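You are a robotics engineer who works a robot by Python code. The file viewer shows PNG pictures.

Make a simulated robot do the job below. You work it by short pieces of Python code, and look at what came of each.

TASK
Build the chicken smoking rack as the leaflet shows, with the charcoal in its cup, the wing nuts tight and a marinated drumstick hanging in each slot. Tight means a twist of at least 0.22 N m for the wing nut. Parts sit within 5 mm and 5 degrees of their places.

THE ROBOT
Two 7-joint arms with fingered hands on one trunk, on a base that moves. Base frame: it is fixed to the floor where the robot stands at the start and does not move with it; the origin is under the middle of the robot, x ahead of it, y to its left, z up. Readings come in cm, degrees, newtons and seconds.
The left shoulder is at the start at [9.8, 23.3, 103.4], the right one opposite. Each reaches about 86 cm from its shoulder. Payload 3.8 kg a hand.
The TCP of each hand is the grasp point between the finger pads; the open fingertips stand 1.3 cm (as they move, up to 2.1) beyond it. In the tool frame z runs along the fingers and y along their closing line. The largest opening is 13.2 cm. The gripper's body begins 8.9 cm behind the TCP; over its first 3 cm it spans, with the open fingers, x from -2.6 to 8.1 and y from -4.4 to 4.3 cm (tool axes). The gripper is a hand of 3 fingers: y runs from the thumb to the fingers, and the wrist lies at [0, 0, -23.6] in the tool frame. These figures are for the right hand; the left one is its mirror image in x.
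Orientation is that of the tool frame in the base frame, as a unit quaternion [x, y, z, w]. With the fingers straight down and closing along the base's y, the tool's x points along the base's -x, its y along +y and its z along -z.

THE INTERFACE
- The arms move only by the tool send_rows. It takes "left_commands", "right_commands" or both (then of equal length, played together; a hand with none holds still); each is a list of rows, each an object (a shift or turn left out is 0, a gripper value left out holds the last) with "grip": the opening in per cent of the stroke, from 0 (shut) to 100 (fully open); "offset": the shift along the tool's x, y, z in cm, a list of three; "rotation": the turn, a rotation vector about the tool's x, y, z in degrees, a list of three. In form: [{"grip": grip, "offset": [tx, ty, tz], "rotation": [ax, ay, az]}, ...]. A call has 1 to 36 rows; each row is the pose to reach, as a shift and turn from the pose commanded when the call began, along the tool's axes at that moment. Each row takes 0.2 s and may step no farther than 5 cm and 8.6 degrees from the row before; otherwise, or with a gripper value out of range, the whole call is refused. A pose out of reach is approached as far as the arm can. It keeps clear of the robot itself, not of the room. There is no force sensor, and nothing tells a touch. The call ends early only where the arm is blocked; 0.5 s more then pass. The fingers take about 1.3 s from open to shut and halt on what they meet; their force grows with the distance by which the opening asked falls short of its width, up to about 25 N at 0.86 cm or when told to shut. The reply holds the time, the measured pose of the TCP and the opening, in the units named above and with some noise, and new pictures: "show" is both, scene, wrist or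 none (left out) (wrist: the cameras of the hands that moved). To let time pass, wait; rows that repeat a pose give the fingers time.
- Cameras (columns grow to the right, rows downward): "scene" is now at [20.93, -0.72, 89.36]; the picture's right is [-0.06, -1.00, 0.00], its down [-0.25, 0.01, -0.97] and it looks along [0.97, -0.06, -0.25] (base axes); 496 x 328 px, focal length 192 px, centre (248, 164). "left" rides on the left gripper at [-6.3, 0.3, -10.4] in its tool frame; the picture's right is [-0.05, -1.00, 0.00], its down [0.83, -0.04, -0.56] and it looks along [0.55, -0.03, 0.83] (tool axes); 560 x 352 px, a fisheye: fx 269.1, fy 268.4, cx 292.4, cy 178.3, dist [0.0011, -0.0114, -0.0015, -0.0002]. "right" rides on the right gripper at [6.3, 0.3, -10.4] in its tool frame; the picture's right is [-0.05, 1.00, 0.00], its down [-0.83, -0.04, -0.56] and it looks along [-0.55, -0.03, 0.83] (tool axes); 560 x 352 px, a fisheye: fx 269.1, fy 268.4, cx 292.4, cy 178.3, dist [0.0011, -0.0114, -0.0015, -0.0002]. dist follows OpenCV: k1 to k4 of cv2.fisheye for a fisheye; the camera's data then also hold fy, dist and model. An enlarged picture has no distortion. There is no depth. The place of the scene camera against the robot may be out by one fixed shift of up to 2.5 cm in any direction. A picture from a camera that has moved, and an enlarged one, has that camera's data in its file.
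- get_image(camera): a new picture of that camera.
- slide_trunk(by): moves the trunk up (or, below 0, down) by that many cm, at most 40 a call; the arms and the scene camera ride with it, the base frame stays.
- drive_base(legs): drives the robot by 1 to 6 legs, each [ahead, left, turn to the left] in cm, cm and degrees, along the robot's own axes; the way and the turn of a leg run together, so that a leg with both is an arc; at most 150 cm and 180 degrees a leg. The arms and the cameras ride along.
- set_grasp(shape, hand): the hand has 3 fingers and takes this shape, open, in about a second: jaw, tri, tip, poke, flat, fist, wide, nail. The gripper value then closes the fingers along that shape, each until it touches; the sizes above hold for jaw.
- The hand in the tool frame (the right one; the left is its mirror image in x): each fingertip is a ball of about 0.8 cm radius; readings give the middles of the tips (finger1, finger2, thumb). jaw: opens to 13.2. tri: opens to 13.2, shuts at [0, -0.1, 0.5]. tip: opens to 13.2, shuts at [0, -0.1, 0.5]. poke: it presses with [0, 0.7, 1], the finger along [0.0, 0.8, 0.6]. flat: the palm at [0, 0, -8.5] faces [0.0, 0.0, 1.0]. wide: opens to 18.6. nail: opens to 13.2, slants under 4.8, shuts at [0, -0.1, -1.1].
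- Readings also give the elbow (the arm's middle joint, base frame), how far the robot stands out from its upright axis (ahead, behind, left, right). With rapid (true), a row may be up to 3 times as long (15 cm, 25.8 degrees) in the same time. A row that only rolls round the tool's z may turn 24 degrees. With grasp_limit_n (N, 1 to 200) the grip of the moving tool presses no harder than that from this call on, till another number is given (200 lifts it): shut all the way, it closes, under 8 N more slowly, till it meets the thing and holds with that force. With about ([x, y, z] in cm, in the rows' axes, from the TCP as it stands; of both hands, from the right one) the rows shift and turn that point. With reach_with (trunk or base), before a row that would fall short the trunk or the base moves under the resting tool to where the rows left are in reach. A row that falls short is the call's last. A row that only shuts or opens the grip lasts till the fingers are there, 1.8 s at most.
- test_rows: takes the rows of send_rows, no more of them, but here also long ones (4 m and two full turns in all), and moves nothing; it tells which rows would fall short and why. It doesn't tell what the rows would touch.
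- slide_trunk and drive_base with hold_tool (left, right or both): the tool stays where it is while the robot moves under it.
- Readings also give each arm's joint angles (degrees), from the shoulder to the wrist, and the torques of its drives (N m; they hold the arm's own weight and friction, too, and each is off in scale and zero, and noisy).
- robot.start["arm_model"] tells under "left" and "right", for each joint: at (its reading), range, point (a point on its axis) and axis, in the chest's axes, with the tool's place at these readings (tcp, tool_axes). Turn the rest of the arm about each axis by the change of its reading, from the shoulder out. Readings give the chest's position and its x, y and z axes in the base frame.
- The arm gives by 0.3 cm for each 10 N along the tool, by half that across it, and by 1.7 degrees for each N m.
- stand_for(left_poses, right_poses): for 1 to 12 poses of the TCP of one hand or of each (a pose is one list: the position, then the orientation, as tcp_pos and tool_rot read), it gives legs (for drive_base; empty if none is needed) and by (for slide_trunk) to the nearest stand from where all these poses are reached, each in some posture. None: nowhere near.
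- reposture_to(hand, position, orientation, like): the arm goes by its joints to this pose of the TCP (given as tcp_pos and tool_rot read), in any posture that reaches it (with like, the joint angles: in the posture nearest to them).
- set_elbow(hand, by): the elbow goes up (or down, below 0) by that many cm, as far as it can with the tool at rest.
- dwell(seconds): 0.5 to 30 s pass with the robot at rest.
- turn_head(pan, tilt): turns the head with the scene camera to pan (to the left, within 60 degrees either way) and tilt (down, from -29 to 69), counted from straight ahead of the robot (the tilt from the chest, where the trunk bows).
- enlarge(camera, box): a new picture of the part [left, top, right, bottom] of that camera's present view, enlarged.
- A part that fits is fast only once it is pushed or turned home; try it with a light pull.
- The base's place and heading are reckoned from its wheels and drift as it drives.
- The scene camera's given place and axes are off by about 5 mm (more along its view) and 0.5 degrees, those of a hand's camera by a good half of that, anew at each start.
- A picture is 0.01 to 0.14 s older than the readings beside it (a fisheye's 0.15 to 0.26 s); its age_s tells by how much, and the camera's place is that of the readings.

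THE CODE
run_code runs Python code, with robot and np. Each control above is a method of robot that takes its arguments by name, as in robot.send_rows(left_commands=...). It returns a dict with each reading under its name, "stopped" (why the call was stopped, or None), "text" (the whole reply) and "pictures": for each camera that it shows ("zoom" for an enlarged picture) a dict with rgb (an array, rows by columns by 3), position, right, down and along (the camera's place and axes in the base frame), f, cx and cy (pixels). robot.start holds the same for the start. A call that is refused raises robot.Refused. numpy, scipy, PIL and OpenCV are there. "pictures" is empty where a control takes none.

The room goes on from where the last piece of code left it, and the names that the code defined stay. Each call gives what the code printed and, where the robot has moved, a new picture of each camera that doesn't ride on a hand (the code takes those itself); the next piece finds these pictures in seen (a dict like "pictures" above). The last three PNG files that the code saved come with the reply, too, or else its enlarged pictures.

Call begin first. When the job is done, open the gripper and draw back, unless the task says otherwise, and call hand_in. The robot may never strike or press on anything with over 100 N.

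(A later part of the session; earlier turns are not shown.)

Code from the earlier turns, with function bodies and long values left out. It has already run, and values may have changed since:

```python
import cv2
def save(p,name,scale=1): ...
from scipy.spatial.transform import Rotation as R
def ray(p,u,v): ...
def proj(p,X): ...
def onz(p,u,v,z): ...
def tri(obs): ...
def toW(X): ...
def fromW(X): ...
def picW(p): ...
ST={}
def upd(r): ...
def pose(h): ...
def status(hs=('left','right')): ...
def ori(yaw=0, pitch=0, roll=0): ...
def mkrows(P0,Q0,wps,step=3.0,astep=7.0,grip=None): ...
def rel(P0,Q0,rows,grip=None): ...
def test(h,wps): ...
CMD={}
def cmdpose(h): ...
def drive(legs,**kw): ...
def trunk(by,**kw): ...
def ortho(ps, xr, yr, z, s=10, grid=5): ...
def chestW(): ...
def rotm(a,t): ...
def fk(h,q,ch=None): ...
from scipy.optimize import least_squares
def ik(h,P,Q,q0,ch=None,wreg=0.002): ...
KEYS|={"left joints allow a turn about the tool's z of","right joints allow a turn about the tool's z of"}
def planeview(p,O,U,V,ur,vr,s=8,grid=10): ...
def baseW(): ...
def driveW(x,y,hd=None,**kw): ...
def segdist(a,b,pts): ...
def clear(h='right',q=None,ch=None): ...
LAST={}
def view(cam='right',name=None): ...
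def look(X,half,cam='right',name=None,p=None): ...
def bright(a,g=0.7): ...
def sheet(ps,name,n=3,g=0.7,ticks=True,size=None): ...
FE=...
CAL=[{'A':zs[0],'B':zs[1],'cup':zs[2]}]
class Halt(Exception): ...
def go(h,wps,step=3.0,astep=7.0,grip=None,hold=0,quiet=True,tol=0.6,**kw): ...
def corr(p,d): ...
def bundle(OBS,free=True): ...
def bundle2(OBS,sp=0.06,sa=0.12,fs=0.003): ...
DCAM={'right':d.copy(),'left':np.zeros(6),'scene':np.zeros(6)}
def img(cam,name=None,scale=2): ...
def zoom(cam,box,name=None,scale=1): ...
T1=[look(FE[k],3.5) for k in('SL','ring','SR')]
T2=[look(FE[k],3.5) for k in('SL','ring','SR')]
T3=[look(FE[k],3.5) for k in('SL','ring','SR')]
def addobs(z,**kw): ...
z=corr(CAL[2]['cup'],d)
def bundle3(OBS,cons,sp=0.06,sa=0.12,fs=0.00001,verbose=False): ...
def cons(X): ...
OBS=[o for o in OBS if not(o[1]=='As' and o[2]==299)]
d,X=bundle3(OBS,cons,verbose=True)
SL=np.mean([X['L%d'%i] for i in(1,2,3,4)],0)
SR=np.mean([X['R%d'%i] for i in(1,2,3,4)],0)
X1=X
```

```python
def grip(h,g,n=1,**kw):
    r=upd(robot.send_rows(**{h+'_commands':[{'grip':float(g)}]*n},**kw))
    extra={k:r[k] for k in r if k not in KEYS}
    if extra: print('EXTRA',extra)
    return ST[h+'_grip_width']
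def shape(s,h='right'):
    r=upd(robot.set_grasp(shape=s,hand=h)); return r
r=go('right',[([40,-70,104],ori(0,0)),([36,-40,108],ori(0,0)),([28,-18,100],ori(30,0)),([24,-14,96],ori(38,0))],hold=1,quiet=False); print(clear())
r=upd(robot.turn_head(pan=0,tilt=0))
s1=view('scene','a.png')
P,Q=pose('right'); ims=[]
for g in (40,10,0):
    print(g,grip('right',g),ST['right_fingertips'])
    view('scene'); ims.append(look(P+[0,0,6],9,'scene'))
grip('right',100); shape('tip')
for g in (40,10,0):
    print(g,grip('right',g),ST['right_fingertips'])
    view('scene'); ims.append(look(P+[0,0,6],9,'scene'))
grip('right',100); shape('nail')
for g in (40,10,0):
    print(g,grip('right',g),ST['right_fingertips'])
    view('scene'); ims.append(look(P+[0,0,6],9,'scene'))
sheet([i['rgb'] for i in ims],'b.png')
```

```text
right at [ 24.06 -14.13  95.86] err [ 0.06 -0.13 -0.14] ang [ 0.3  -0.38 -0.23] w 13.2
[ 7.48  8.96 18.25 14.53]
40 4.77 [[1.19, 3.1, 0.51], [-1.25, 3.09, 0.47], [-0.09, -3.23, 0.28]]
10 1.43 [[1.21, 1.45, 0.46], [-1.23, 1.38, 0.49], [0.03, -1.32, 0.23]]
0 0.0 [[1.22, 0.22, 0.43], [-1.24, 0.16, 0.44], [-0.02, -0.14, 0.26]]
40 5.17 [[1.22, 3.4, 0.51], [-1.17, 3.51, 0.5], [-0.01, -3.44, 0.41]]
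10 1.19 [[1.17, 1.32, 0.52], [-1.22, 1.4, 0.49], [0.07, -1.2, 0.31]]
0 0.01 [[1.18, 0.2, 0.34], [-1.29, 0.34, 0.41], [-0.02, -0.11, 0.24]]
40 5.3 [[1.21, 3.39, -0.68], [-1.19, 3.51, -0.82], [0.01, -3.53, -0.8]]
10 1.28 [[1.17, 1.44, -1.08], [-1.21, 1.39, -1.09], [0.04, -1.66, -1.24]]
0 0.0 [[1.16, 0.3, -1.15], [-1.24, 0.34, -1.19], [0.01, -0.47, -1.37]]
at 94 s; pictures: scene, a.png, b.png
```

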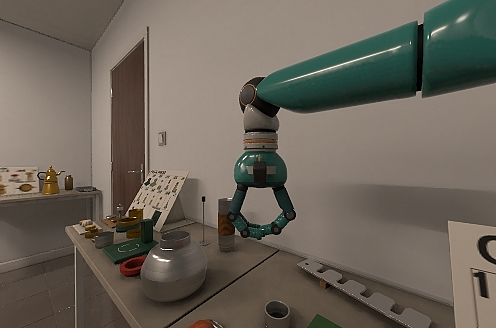

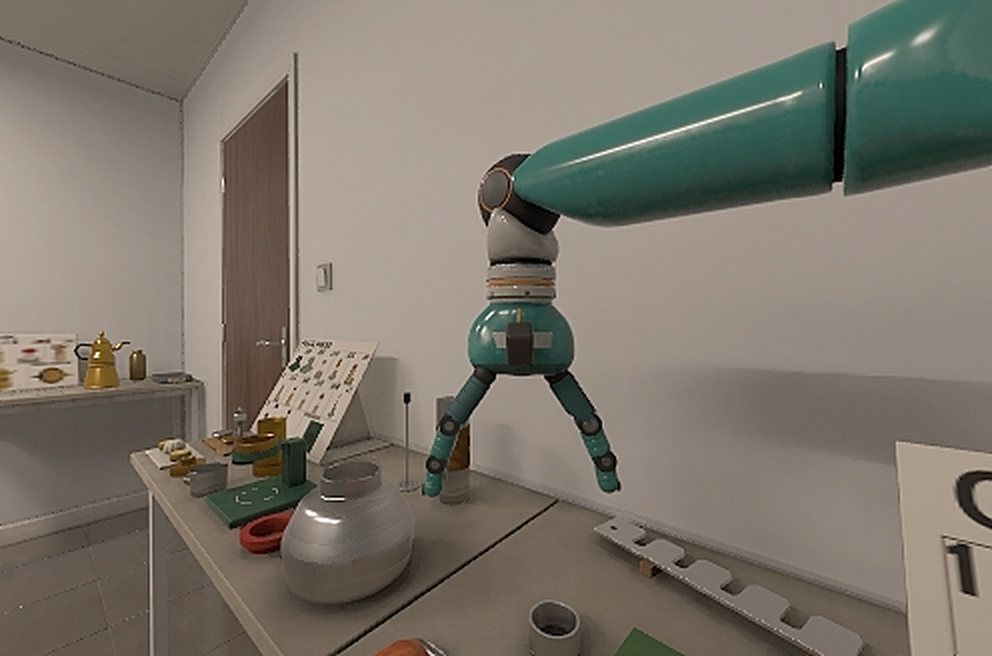

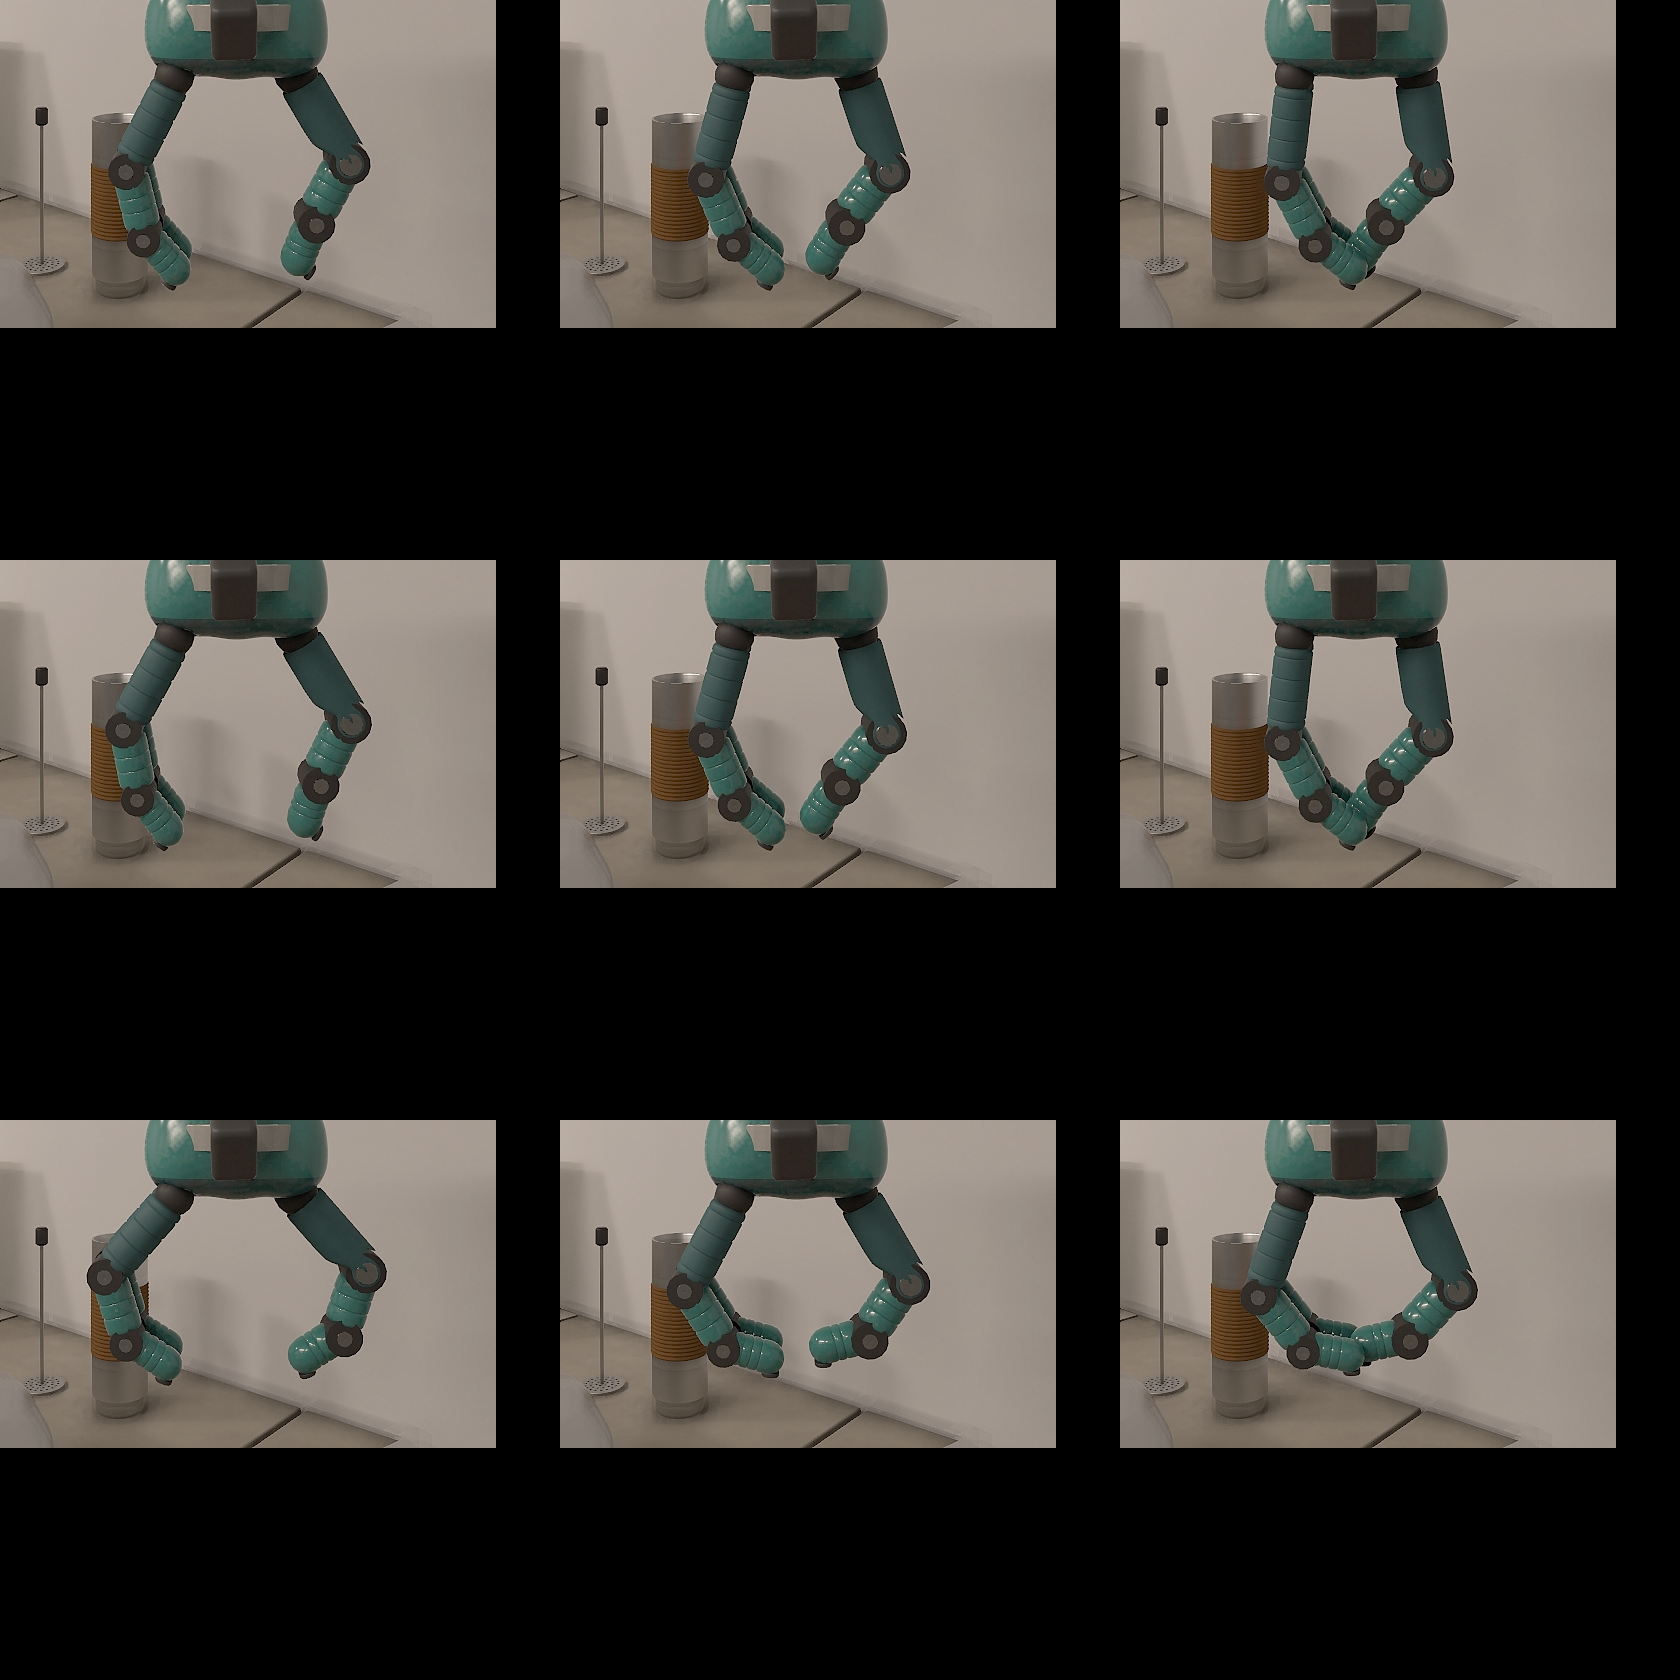

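```python
grip('right',100); shape('jaw'); print(grip('right',56),ST['right_fingertips'])
r=upd(robot.turn_head(pan=0,tilt=20))
cup=X1['cup']
Qc=ori(80,0)
r=go('right',[([cup[0],cup[1],92],Qc),([cup[0],cup[1],87],Qc)],hold=2,quiet=False); print(clear(),ST['right_joint angles'])
view('right','a.png'); zc=look(cup,3.5,name='b.png')
def circ(p,C,rad,col=(255,0,0),im=None,n=72):
    im=bright(p['rgb']).copy() if im is None else im
    t=np.linspace(0,2*np.pi,n,endpoint=False)
    for u,v in proj(p,np.asarray(C)+rad*np.stack([np.cos(t),np.sin(t),0*t],1)):
        if abs(u)<5000 and abs(v)<5000: cv2.circle(im,(int(round(u-.5)),int(round(v-.5))),1,col,-1)
    return im
save(circ(zc,cup,2.42),'b.png')
```

```text
7.35 [[1.24, 4.46, 0.59], [-1.18, 4.49, 0.55], [0.05, -4.59, 0.42]]
right at [ 29.01 -14.49  87.04] err [0.04 0.03 0.04] ang [ 0.14 -0.08 -0.13] w 7.36
[ 3.    3.65 20.25 18.15] [90.0, 17.7, -72.3, 35.5, 84.6, -83.2, -95.4]
at 102 s; pictures: scene, a.png, b.png
```

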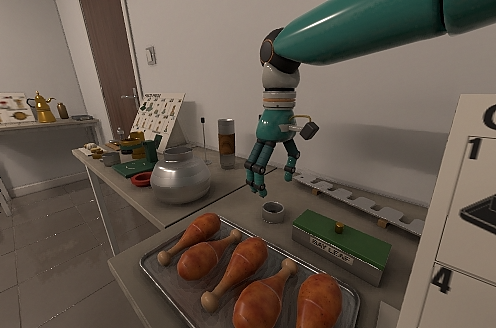

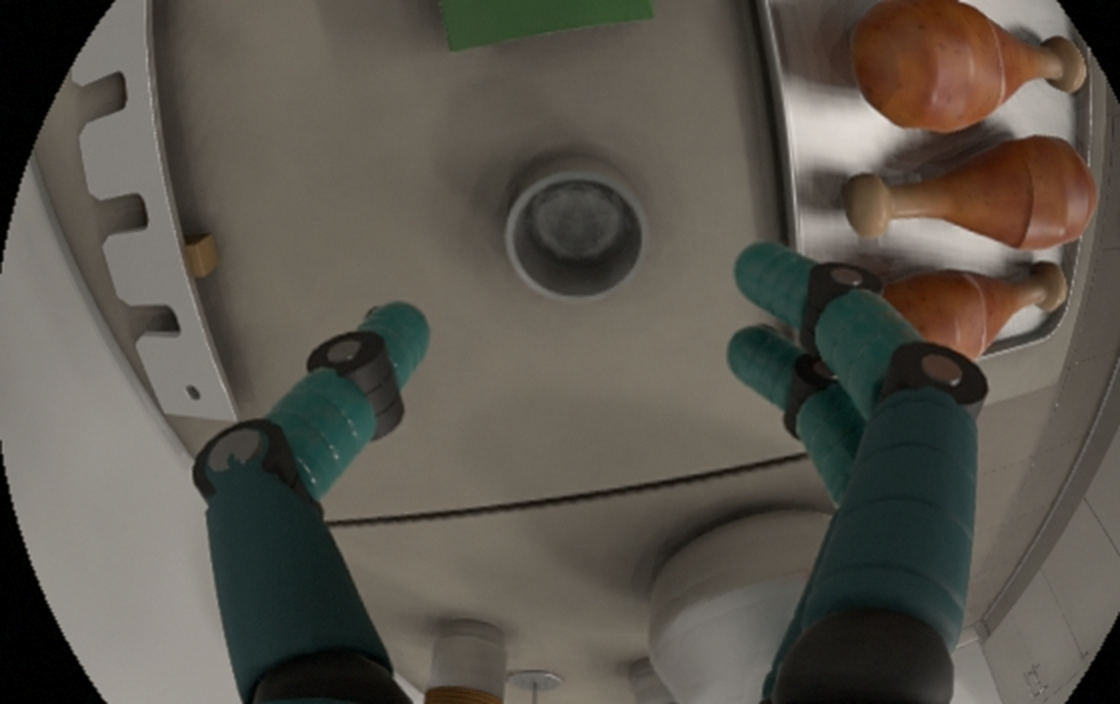

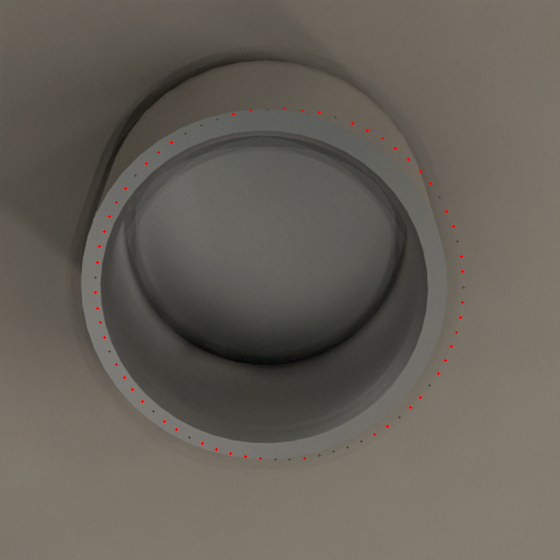

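```python
addobs(zc,cup=(264,284.5))
r=go('right',[([cup[0]+2,cup[1]-2,88],ori(30,0))],hold=2); print(clear())
view(); zc2=look(cup,3.5); 
r=go('right',[([cup[0]+2,cup[1]+2,90],ori(120,0))],hold=2); print(clear())
view(); zc3=look(cup,3.5); 
sheet([circ(zc2,cup,2.42),circ(zc3,cup,2.42)],'a.png',n=2,g=1)
r=go('right',[([26,-24,100],ori(60,0)),([26,-30,108],ori(40,0))]); print(clear())
```

```text
[ 3.83  5.12 19.84 17.17]
EXTRA {'right hand out of reach, approached as far as the arm can': 'row 10 (row 10: the arm is stretched; short by 0.4 cm and 3.0 degrees)'}
t 106.2 base [-22.75 -47.85] 39.1 chest [-23.09 -48.71 117.92] trunk [-47.5, 0.6]
right [ 30.91 -13.84  89.37] x [ 0.1 -1.  -0. ] y [-1.  -0.1 -0. ] z [ 0.    0.01 -1.  ] w 7.36 jaw
   q [95.0, 12.4, -77.0, 19.8, 91.7, -83.4, -120.5] elbow [ 15.72 -39.73 116.18] tq [20.71, 4.72, 2.07, -0.29, -0.07, -0.13, 0.07]
Traceback (most recent call last):
  File "code31", line 5, in <module>
    r=go('right',[([cup[0]+2,cup[1]+2,90],ori(120,0))],hold=2); print(clear())
  File "code21", line 16, in go
    CMD.pop(h); status([h]); raise Halt('fell short or stopped')
                             ^^^^^^^^^^^^^^^^^^^^^^^^^^^^^^^^^^^
Halt: fell short or stopped
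at 106 s; pictures: scene, 183_zoom.png
```

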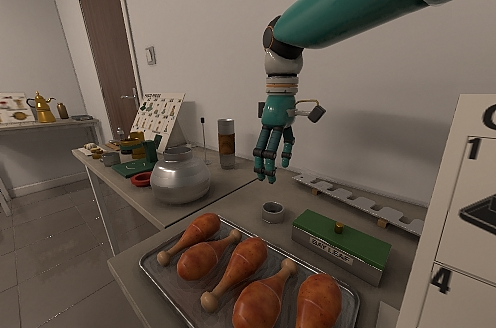

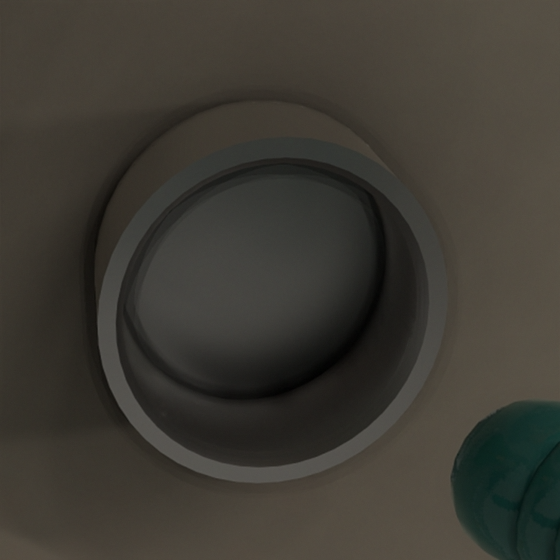

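```python
addobs(zc2,cup=(272,310))
r=go('right',[([28,-20,95],ori(80,0)),([26,-30,110],ori(40,0))],quiet=False); print(clear())
r=driveW(-22,-24,None); status()
r=go('right',[([29,-14.5,100],ori(80,0)),([29,-14.5,88],ori(80,0))],hold=2,quiet=False); print(clear(),ST['right_joint angles'])
view('right','a.png'); zc=look(cup,3.5); save(circ(zc,cup,2.42),'b.png')
```

```text
right at [ 25.85 -30.17 110.06] err [-0.15 -0.17  0.06] ang [ 0.33 -0.15 -0.29] w 7.36
[12.06 18.56  7.84 11.85]
t 111.4 base [-21.66 -24.84] 38.9 chest [-22.36 -25.33 117.84] trunk [-47.6, 0.6]
left [-36.83  25.58 110.01] x [ 0.55 -0.67  0.5 ] y [-0.77 -0.63 -0.  ] z [ 0.32 -0.39 -0.87] w 13.19 jaw
   q [84.9, 137.4, -83.5, 106.6, -39.0, 93.2, -12.3] elbow [-60.71   9.73 131.04] tq [-0.69, 2.87, 6.19, -2.77, 0.26, 0.26, 0.15]
right [ 26.74  -6.77 110.1 ] x [-0.77 -0.64 -0.  ] y [-0.64  0.77  0.  ] z [ 0.  0. -1.] w 7.36 jaw
   q [101.3, 56.7, -66.3, 89.5, 102.5, -101.5, -34.0] elbow [ 26.94 -36.02 126.97] tq [16.52, 4.74, 5.82, -1.25, 0.0, -0.15, 0.07]
right at [ 29.08 -14.59  88.02] err [ 0.08 -0.09  0.02] ang [-0.03  0.11 -0.03] w 7.36
[ 5.52 11.02 20.38 17.9 ] [75.3, 64.6, -70.8, 103.0, 85.2, -81.1, -76.4]
at 114 s; pictures: scene, a.png, b.png
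```

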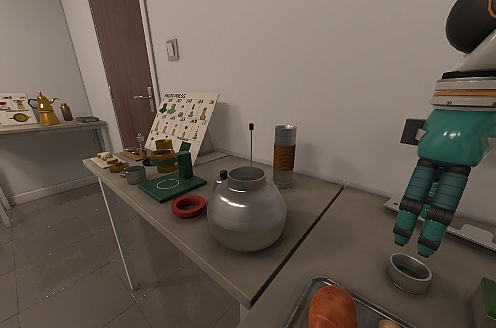

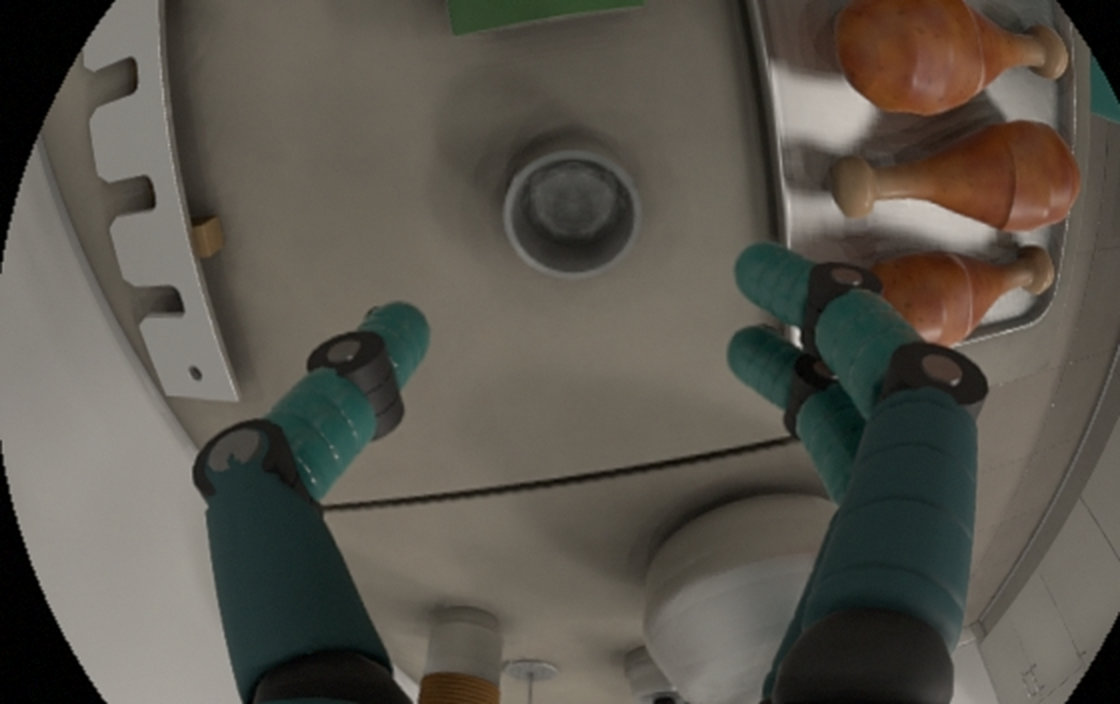

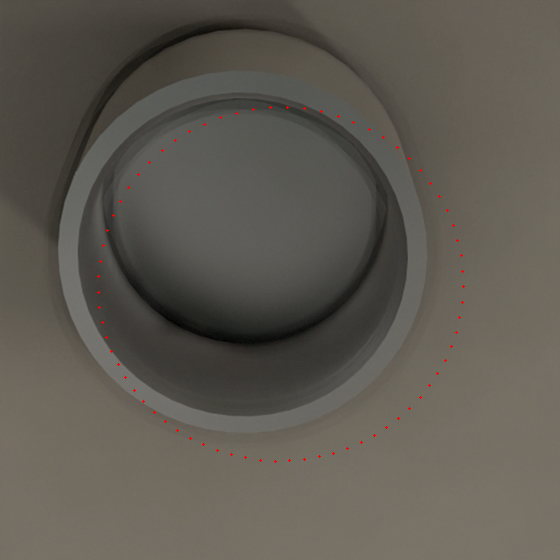

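```python
d,X=bundle3(OBS,cons,verbose=True); DCAM['right']=d.copy(); print(X['cup'],X['ring'],X['A'],X['L1'])
def rc(z,cam='right'): 
    q=corr(z['raw'],DCAM[cam]); q['raw']=z['raw']; return q
cup=onz(rc(zc),243,251.5,X['cup'][2]); print(cup)
status(['right'])
r=upd(robot.set_elbow(hand='right',by=8)); print({k:r[k] for k in r if k not in KEYS}); status(['right']); print(clear())
q,e=ik('right',[cup[0],cup[1],80.5],ori(80,0),np.array(ST['right_joint angles'])); print(q,e,clear('right',q))
```

```text
cost 49.122557291463856 rms 0.008798088245185444 d [ 0.08 -0.15  0.08  0.    0.05  0.27] f -3.5674886687392664e-09 sd [0.05 0.13 0.19 0.1  0.09 0.08 0.  ]
[[-0.04 -0.04  0.01  0.03  0.06 -0.2 ]
 [-0.01 -0.02  0.05  0.06 -0.01  0.07]
 [-0.   -0.02 -0.04  0.07 -0.01  0.11]
 [ 0.02  0.02 -0.07 -0.04 -0.01  0.16]
 [ 0.05 -0.02 -0.05  0.02  0.19 -0.17]
 [ 0.   -0.04  0.14 -0.01 -0.13 -0.04]
 [-0.06  0.03 -0.02 -0.1  -0.16  0.13]
 [ 0.03 -0.03 -0.    0.01 -0.05  0.01]
 [-0.01  0.05 -0.02 -0.07 -0.04 -0.02]
 [ 0.01  0.01 -0.01  0.09  0.18  0.02]
 [ 0.1   0.09  0.02 -0.11  0.12  0.03]
 [-0.1  -0.04  0.    0.05 -0.12 -0.04]]
[('ring', 7, [0.03, -0.01])]
[ 29.03 -14.51  80.49] [ 50.02 -64.43  79.34] [ 41.83 -41.61  79.66] [ 43.5  -50.16  81.59]
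[ 29.33 -15.17  80.49]
t 114.0 base [-21.66 -24.83] 38.9 chest [-22.45 -25.24 117.87] trunk [-47.6, 0.6]
right [ 29.08 -14.59  88.02] x [-0.17 -0.98  0.  ] y [-0.98  0.17  0.  ] z [-0. -0. -1.] w 7.36 jaw
   q [75.3, 64.6, -70.8, 103.0, 85.2, -81.1, -76.4] elbow [ 28.16 -44.09 116.65] tq [14.32, 6.01, 5.86, 0.46, -0.09, -0.07, -0.02]
{}
t 115.4 base [-21.66 -24.83] 38.9 chest [-22.48 -25.4  117.9 ] trunk [-47.6, 0.6]
right [ 29.07 -14.58  88.02] x [-0.17 -0.98  0.  ] y [-0.98  0.17  0.  ] z [-0. -0. -1.] w 7.36 jaw
   q [96.6, 65.6, -100.9, 102.9, 96.4, -64.2, -76.7] elbow [ 27.9  -41.28 124.46] tq [14.52, 4.39, 5.5, -0.8, -0.07, -0.16, -0.03]
[10.34 14.07 20.29 17.83]
[  89.28   61.17 -103.69   98.46   90.32  -57.01  -76.  ] 0.00012636775390858712 [ 7.96 11.39 20.06 20.07]
at 115 s; pictures: scene
```

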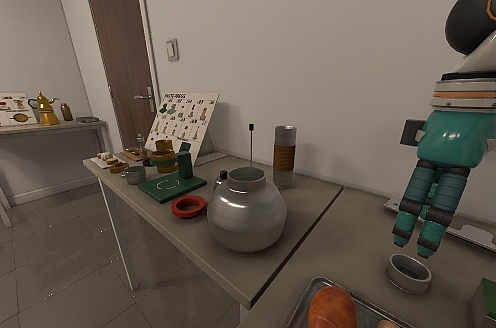

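```python
Qc=ori(80,0)
Pc=np.array([cup[0],cup[1],80.35])-Qc.apply([0,0.1,0])
r=go('right',[(Pc+[0,0,3.5],Qc)],step=2,quiet=False); print(clear())
r=go('right',[(Pc,Qc)],step=1,hold=1,quiet=False); print(clear())
view('right','a.png')
print(grip('right',0,grasp_limit_n=10),ST['right_fingertips'])
view('right','b.png'); r=upd(robot.turn_head(pan=-30,tilt=30)); view('scene'); look(cup,6,'scene',name='c.png')
```

```text
right at [ 29.46 -15.27  83.78] err [ 0.03 -0.08 -0.07] ang [-0.06  0.22 -0.03] w 7.36
[ 8.96 12.43 20.02 19.04]
right at [ 29.45 -15.21  80.32] err [ 0.03 -0.02 -0.03] ang [-0.2   0.3  -0.03] w 7.36
[ 7.91 11.46 20.19 20.2 ]
4.01 [[1.18, 2.72, 0.47], [-1.2, 2.8, 0.52], [0.04, -2.93, 0.4]]
at 121 s; pictures: scene, a.png, b.png, c.png
```

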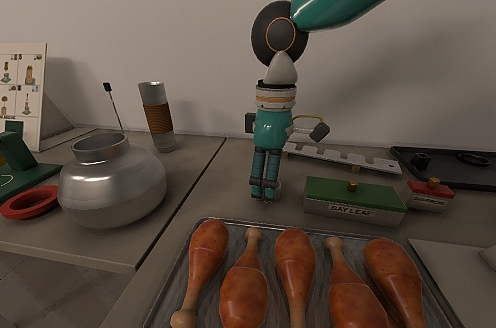

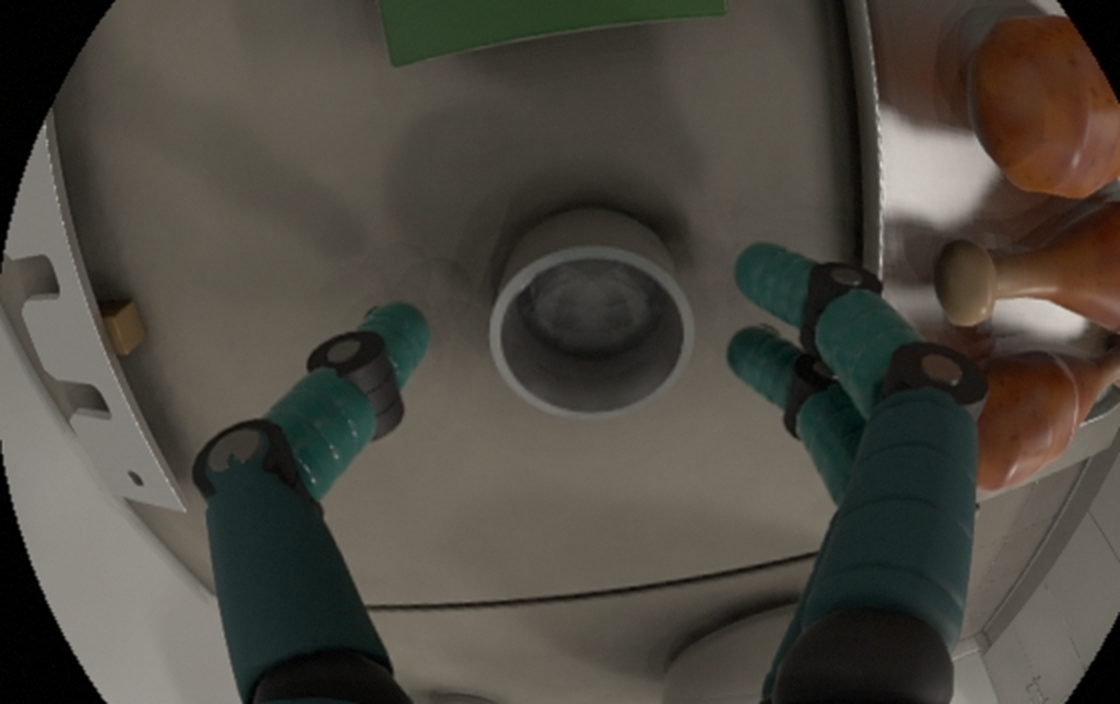

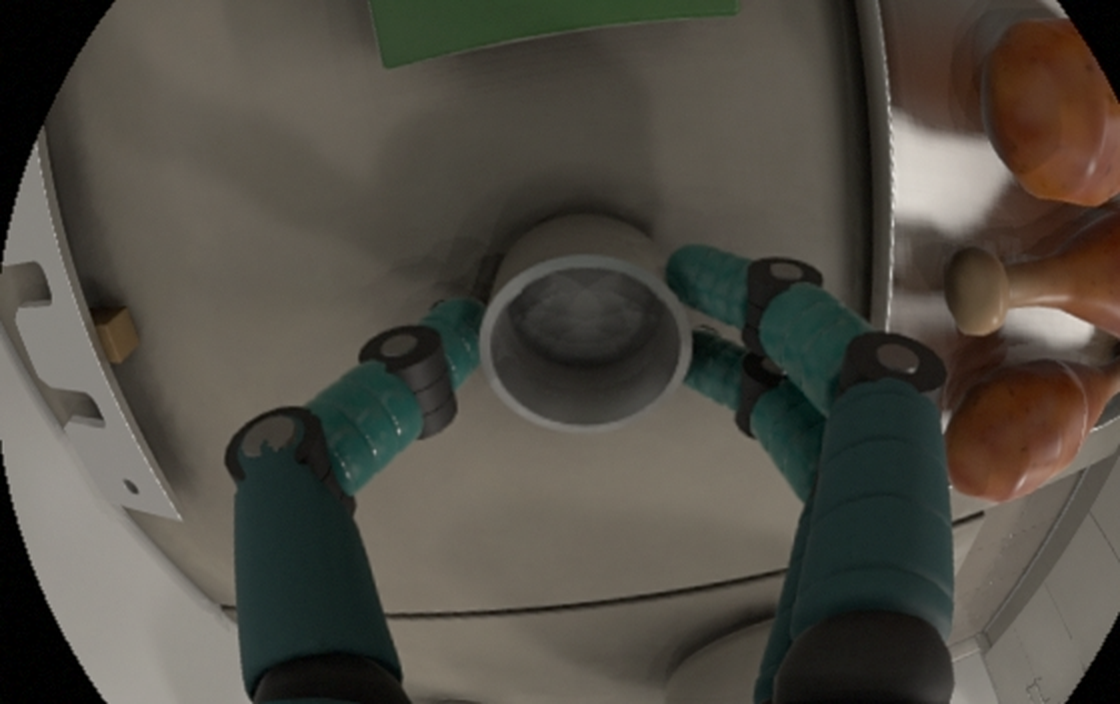

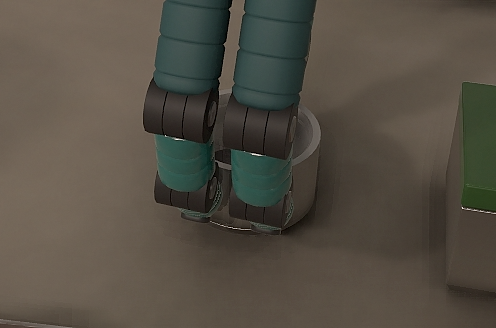

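```python
status(['right']); print(ST['right_fingertips'], CMD['right'][0])
P,Q=pose('right'); view(); z0=look(P+[0,0,-0.3],3.3)
r=go('right',[(Pc+[0,0,4],Qc)],step=1,hold=1,quiet=False); print(ST['right_fingertips'])
P,Q=pose('right'); view(); z1=look(P+[0,0,-0.3],3.3)
sheet([z0,z1],'a.png',n=2)
view('scene'); look(P,6,'scene',name='c.png')
```

```text
t 120.8 base [-21.66 -24.83] 38.9 chest [-22.42 -25.34 117.87] trunk [-47.6, 0.6]
right [ 29.46 -15.19  80.33] x [-0.17 -0.98  0.  ] y [-0.98  0.17  0.  ] z [-0. -0. -1.] w 4.0 jaw
   q [89.4, 61.2, -103.9, 98.2, 90.7, -56.8, -76.5] elbow [ 28.29 -40.22 120.45] tq [15.38, 5.29, 5.22, -0.61, -0.04, -0.09, 0.0]
[[1.18, 2.72, 0.47], [-1.2, 2.8, 0.52], [0.04, -2.93, 0.4]] [ 29.42 -15.19  80.35]
right at [ 29.31 -15.29  84.33] err [-0.12 -0.1  -0.02] ang [-0.03  0.11 -0.03] w 4.0
[[1.18, 2.72, 0.47], [-1.2, 2.8, 0.52], [0.04, -2.93, 0.4]]
at 122 s; pictures: scene, a.png, c.png
```

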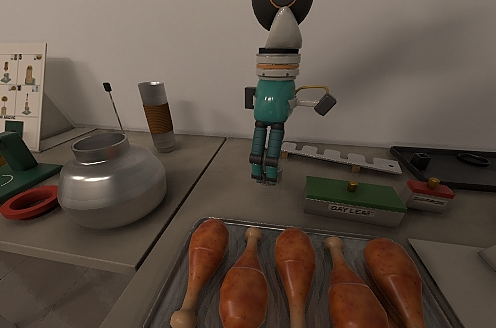

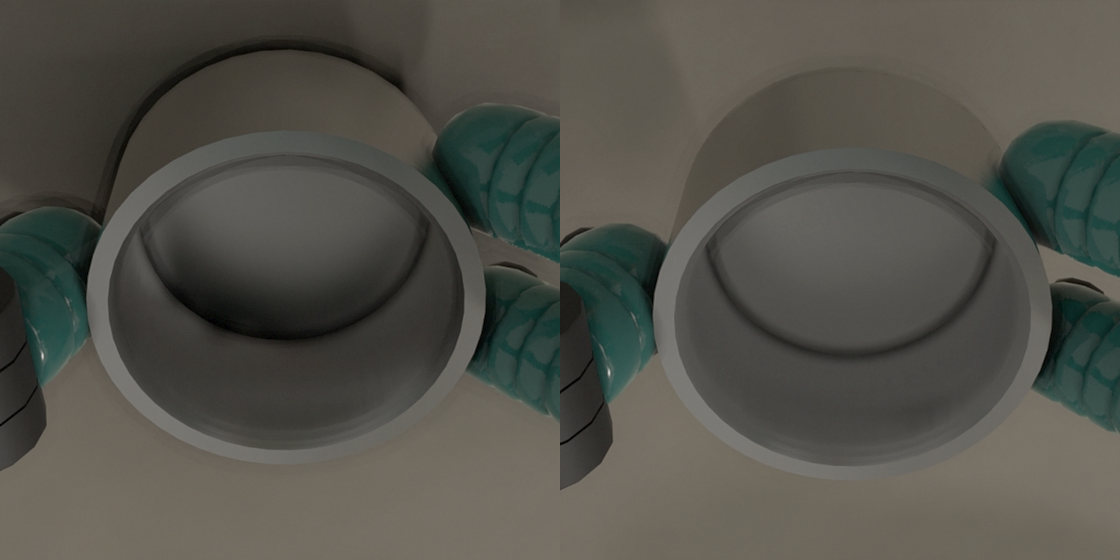

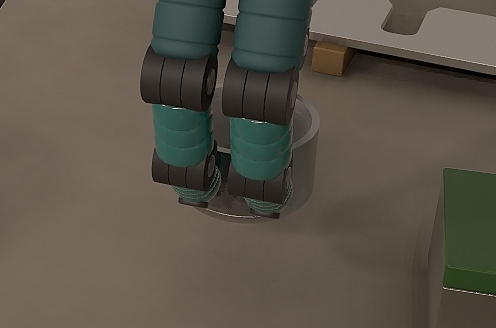

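```python
from scipy.ndimage import map_coordinates, gaussian_filter
def view(cam='right',name=None,wait=0.5):
    if wait: upd(robot.dwell(seconds=wait))
    LAST[cam]=img(cam,name); return LAST[cam]
def edgepts(p,pts3,nrm3,rng=10,sign=0):
    g=gaussian_filter(p['rgb'].astype(float),(1,1,0)); out=[]
    uv=proj(p,pts3); uv2=proj(p,pts3+0.01*nrm3); n=uv2-uv; n/=np.linalg.norm(n,axis=1)[:,None]
    s=np.arange(-rng,rng+.01,0.25)
    for a,b in zip(uv,n):
        xy=a[None]+s[:,None]*b[None]-0.5
        if xy.min()<0 or xy[:,0].max()>g.shape[1]-1 or xy[:,1].max()>g.shape[0]-1: out.append([np.nan]*3); continue
        v=np.stack([map_coordinates(g[...,c],[xy[:,1],xy[:,0]],order=1) for c in range(3)],1)
        dv=np.gradient(v,axis=0); m=np.linalg.norm(dv,axis=1) if sign==0 else sign*dv.sum(1)
        i=np.argmax(m); out.append([*(a+s[i]*b),m[i]])
    return np.array(out),n
def fitcircle(p,C,rad,sign=0,free='xyz',rngs=(14,7,4),axis=None):
    C=np.array(C,float); t=np.linspace(0,2*np.pi,90,endpoint=False); U=np.stack([np.cos(t),np.sin(t),0*t],1)
    if axis is not None: U=R.align_vectors([axis],[[0,0,1]])[0].apply(U)
    for rng in rngs:
        e,n=edgepts(p,C+rad*U,U,rng,sign); ok=~np.isnan(e[:,0])
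        def un(x): return (np.array([x[0],x[1],x[2]]),rad) if free=='xyz' else (np.array([x[0],x[1],C[2]]),x[2])
        def f(x):
            c,r_=un(x); return np.sum((proj(p,c+r_*U[ok])-e[ok,:2])*n[ok],1)
        s=least_squares(f,[C[0],C[1],C[2] if free=='xyz' else rad],loss='cauchy',f_scale=1.0)
        C,rad=un(s.x)
    return C,rad,float(np.median(np.abs(s.fun)))
def toTool(X,h='right'):
    P,Q=pose(h); return Q.inv().apply(np.asarray(X)-P)
c0=onz(z0,287,297,80.49)
print(fitcircle(z0,c0,2.15,sign=1,free='xyr'),fitcircle(z0,c0,2.42,free='xyr'))
c1=onz(z1,293,314,84.49)
a=fitcircle(z1,c1,2.15,sign=1,free='xyr'); print(a,toTool(a[0]),ST['right_fingertips'])
b=fitcircle(z1,a[0],2.42,free='xyr'); print(b)
save(circ(z1,b[0],b[1],im=circ(z1,a[0],a[1])),'a.png')
zz=rc(zc); print(fitcircle(zz,cup,2.15,sign=1,free='xyr'),fitcircle(zz,cup,2.42,free='xyr'))
```

```text
(array([ 29.43, -14.97,  80.49]), np.float64(2.160610501562622), 0.29042445692463326) (array([ 29.32, -15.26,  80.49]), np.float64(2.437187215937849), 1.9649659705647622)
(array([ 29.26, -14.87,  84.49]), np.float64(2.1805750880752295), 0.340891103342281) [-0.4   0.12 -0.16] [[1.18, 2.72, 0.47], [-1.2, 2.8, 0.52], [0.04, -2.93, 0.4]]
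(array([ 29.26, -14.87,  84.49]), np.float64(2.435451104714999), 0.3018589191440628)
(array([ 29.37, -15.  ,  80.49]), np.float64(2.1552581524951955), 0.1904806008630549) (array([ 29.26, -15.1 ,  80.49]), np.float64(2.2924354109402083), 2.0379022744961945)
at 122 s; pictures: a.png
```

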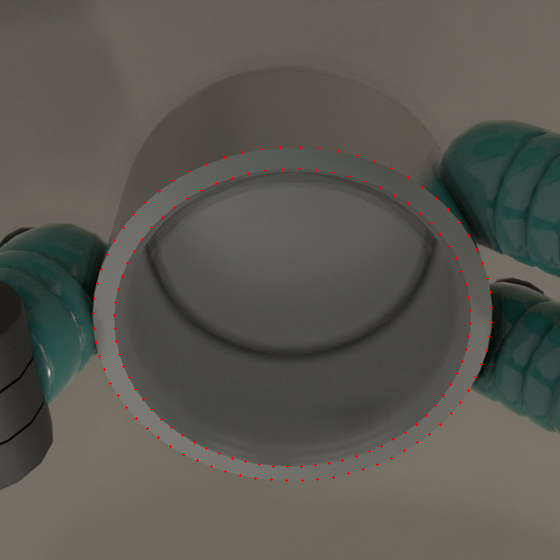

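```python
r=go('right',[([30,-15,95],ori(60,0)),([32,-15,108],ori(20,0))],quiet=False); print(clear())
r=driveW(-20,-48,None); status(['right']); print(clear())
r=go('right',[([36,-55,104],ori(0,0)),([36,-55,96],ori(0,0))],quiet=False); print(clear(),ST['right_joint angles'])
view('right','a.png')
U1=[look(FE[k],3.5) for k in('SL','ring','SR')]
sheet(U1,'b.png',g=0.5)
```

```text
right at [ 32.06 -15.06 108.17] err [ 0.06 -0.06  0.17] ang [-0.08  0.14 -0.06] w 4.0
[14.86 23.42 21.69 20.96]
t 127.0 base [-20.05 -47.32] 39.0 chest [-20.91 -47.84 117.82] trunk [-47.5, 0.7]
right [ 33.66 -37.69 108.15] x [-0.94 -0.34  0.  ] y [-0.34  0.94 -0.  ] z [-0. -0. -1.] w 4.0 jaw
   q [117.0, 72.4, -97.3, 95.2, 113.6, -85.5, -28.2] elbow [ 26.9  -66.49 133.07] tq [14.58, 1.75, 5.55, -2.27, -0.05, -0.04, -0.01]
[14.25 23.96 13.95 14.04]
right at [ 36.   -55.01  95.83] err [-0.   -0.01 -0.17] ang [-0.31  0.15  0.08] w 4.0
[12.91 17.95 16.35 11.57] [102.6, 97.2, -104.8, 111.7, 101.8, -71.1, -20.7]
at 130 s; pictures: scene, a.png, b.png
```

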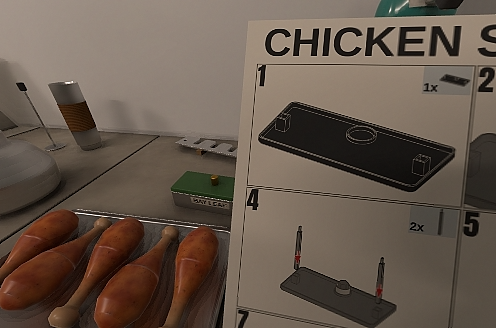

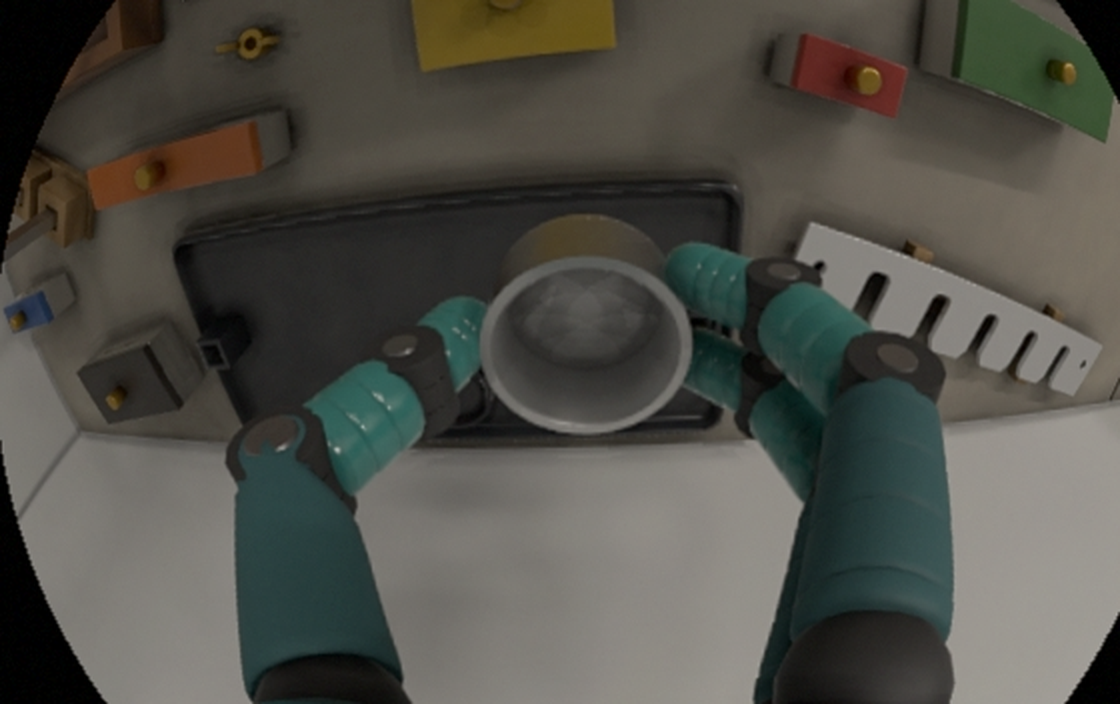

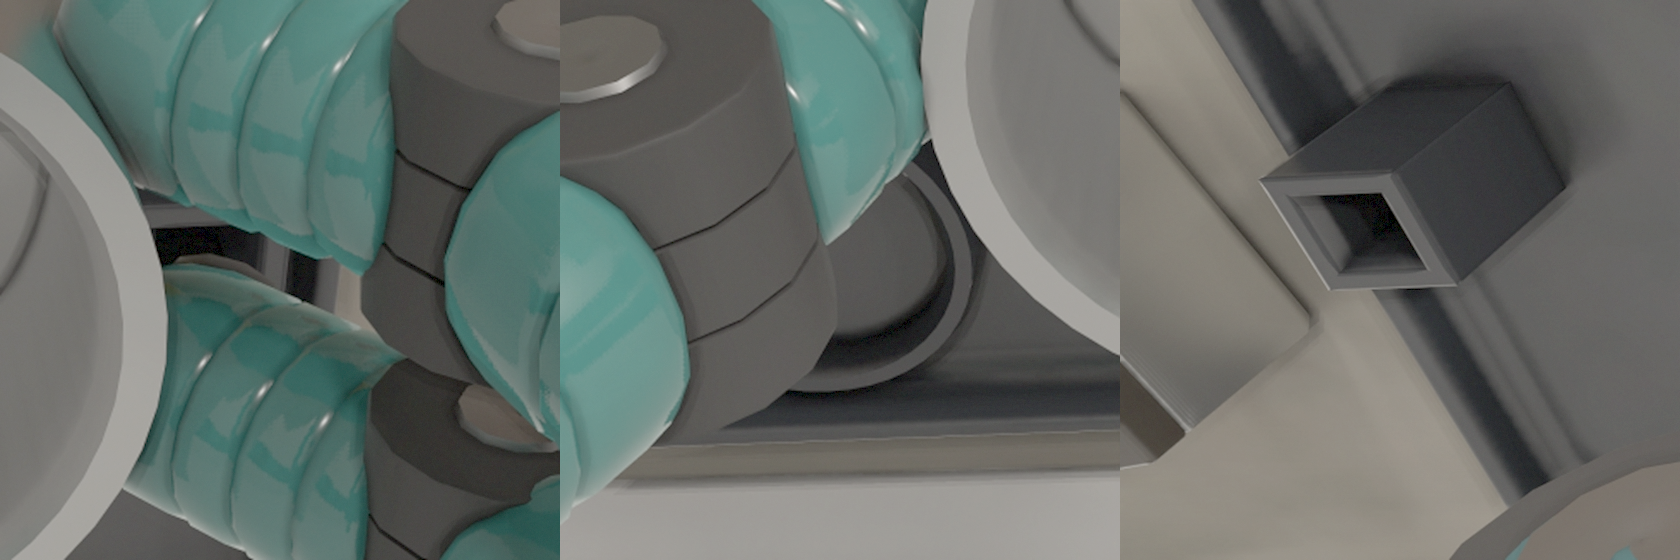

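```python
p=LAST['right']
print([onz(p,u/2,v/2,78) for u,v in [(430,448),(600,447),(740,441),(1000,418)]])
print([onz(U1[1],u-560,v,78) for u,v in [(700,489),(1100,476)]])
z=U1[2]; print(np.mean([onz(z,u-1120,v,81.6) for u,v in [(1260,180),(1393,174),(1457,285),(1329,290)]],0),SR)
r=go('right',[([46,-60,96],ori(0,0))],quiet=False); print(clear(),ST['right_joint angles'])
view('right','a.png')
U2=[look(FE[k],3.5) for k in('SL','ring','SR')]
sheet(U2,'b.png',g=0.5)
```

```text
[array([ 55.82, -67.38,  78.  ]), array([ 56.14, -54.85,  78.  ]), array([ 56.33, -44.59,  78.  ]), array([ 56.85, -19.01,  78.  ])]
[array([ 56.22, -67.65,  78.  ]), array([ 56.3 , -60.25,  78.  ])]
[ 44.47 -79.73  81.6 ] [ 44.63 -79.93  81.59]
right at [ 46.04 -59.88  95.82] err [ 0.04  0.12 -0.18] ang [-0.05  0.15  0.34] w 4.0
[12.36 18.57 26.43 21.64] [99.9, 93.6, -106.8, 87.2, 108.7, -72.0, -43.3]
at 132 s; pictures: scene, a.png, b.png
```

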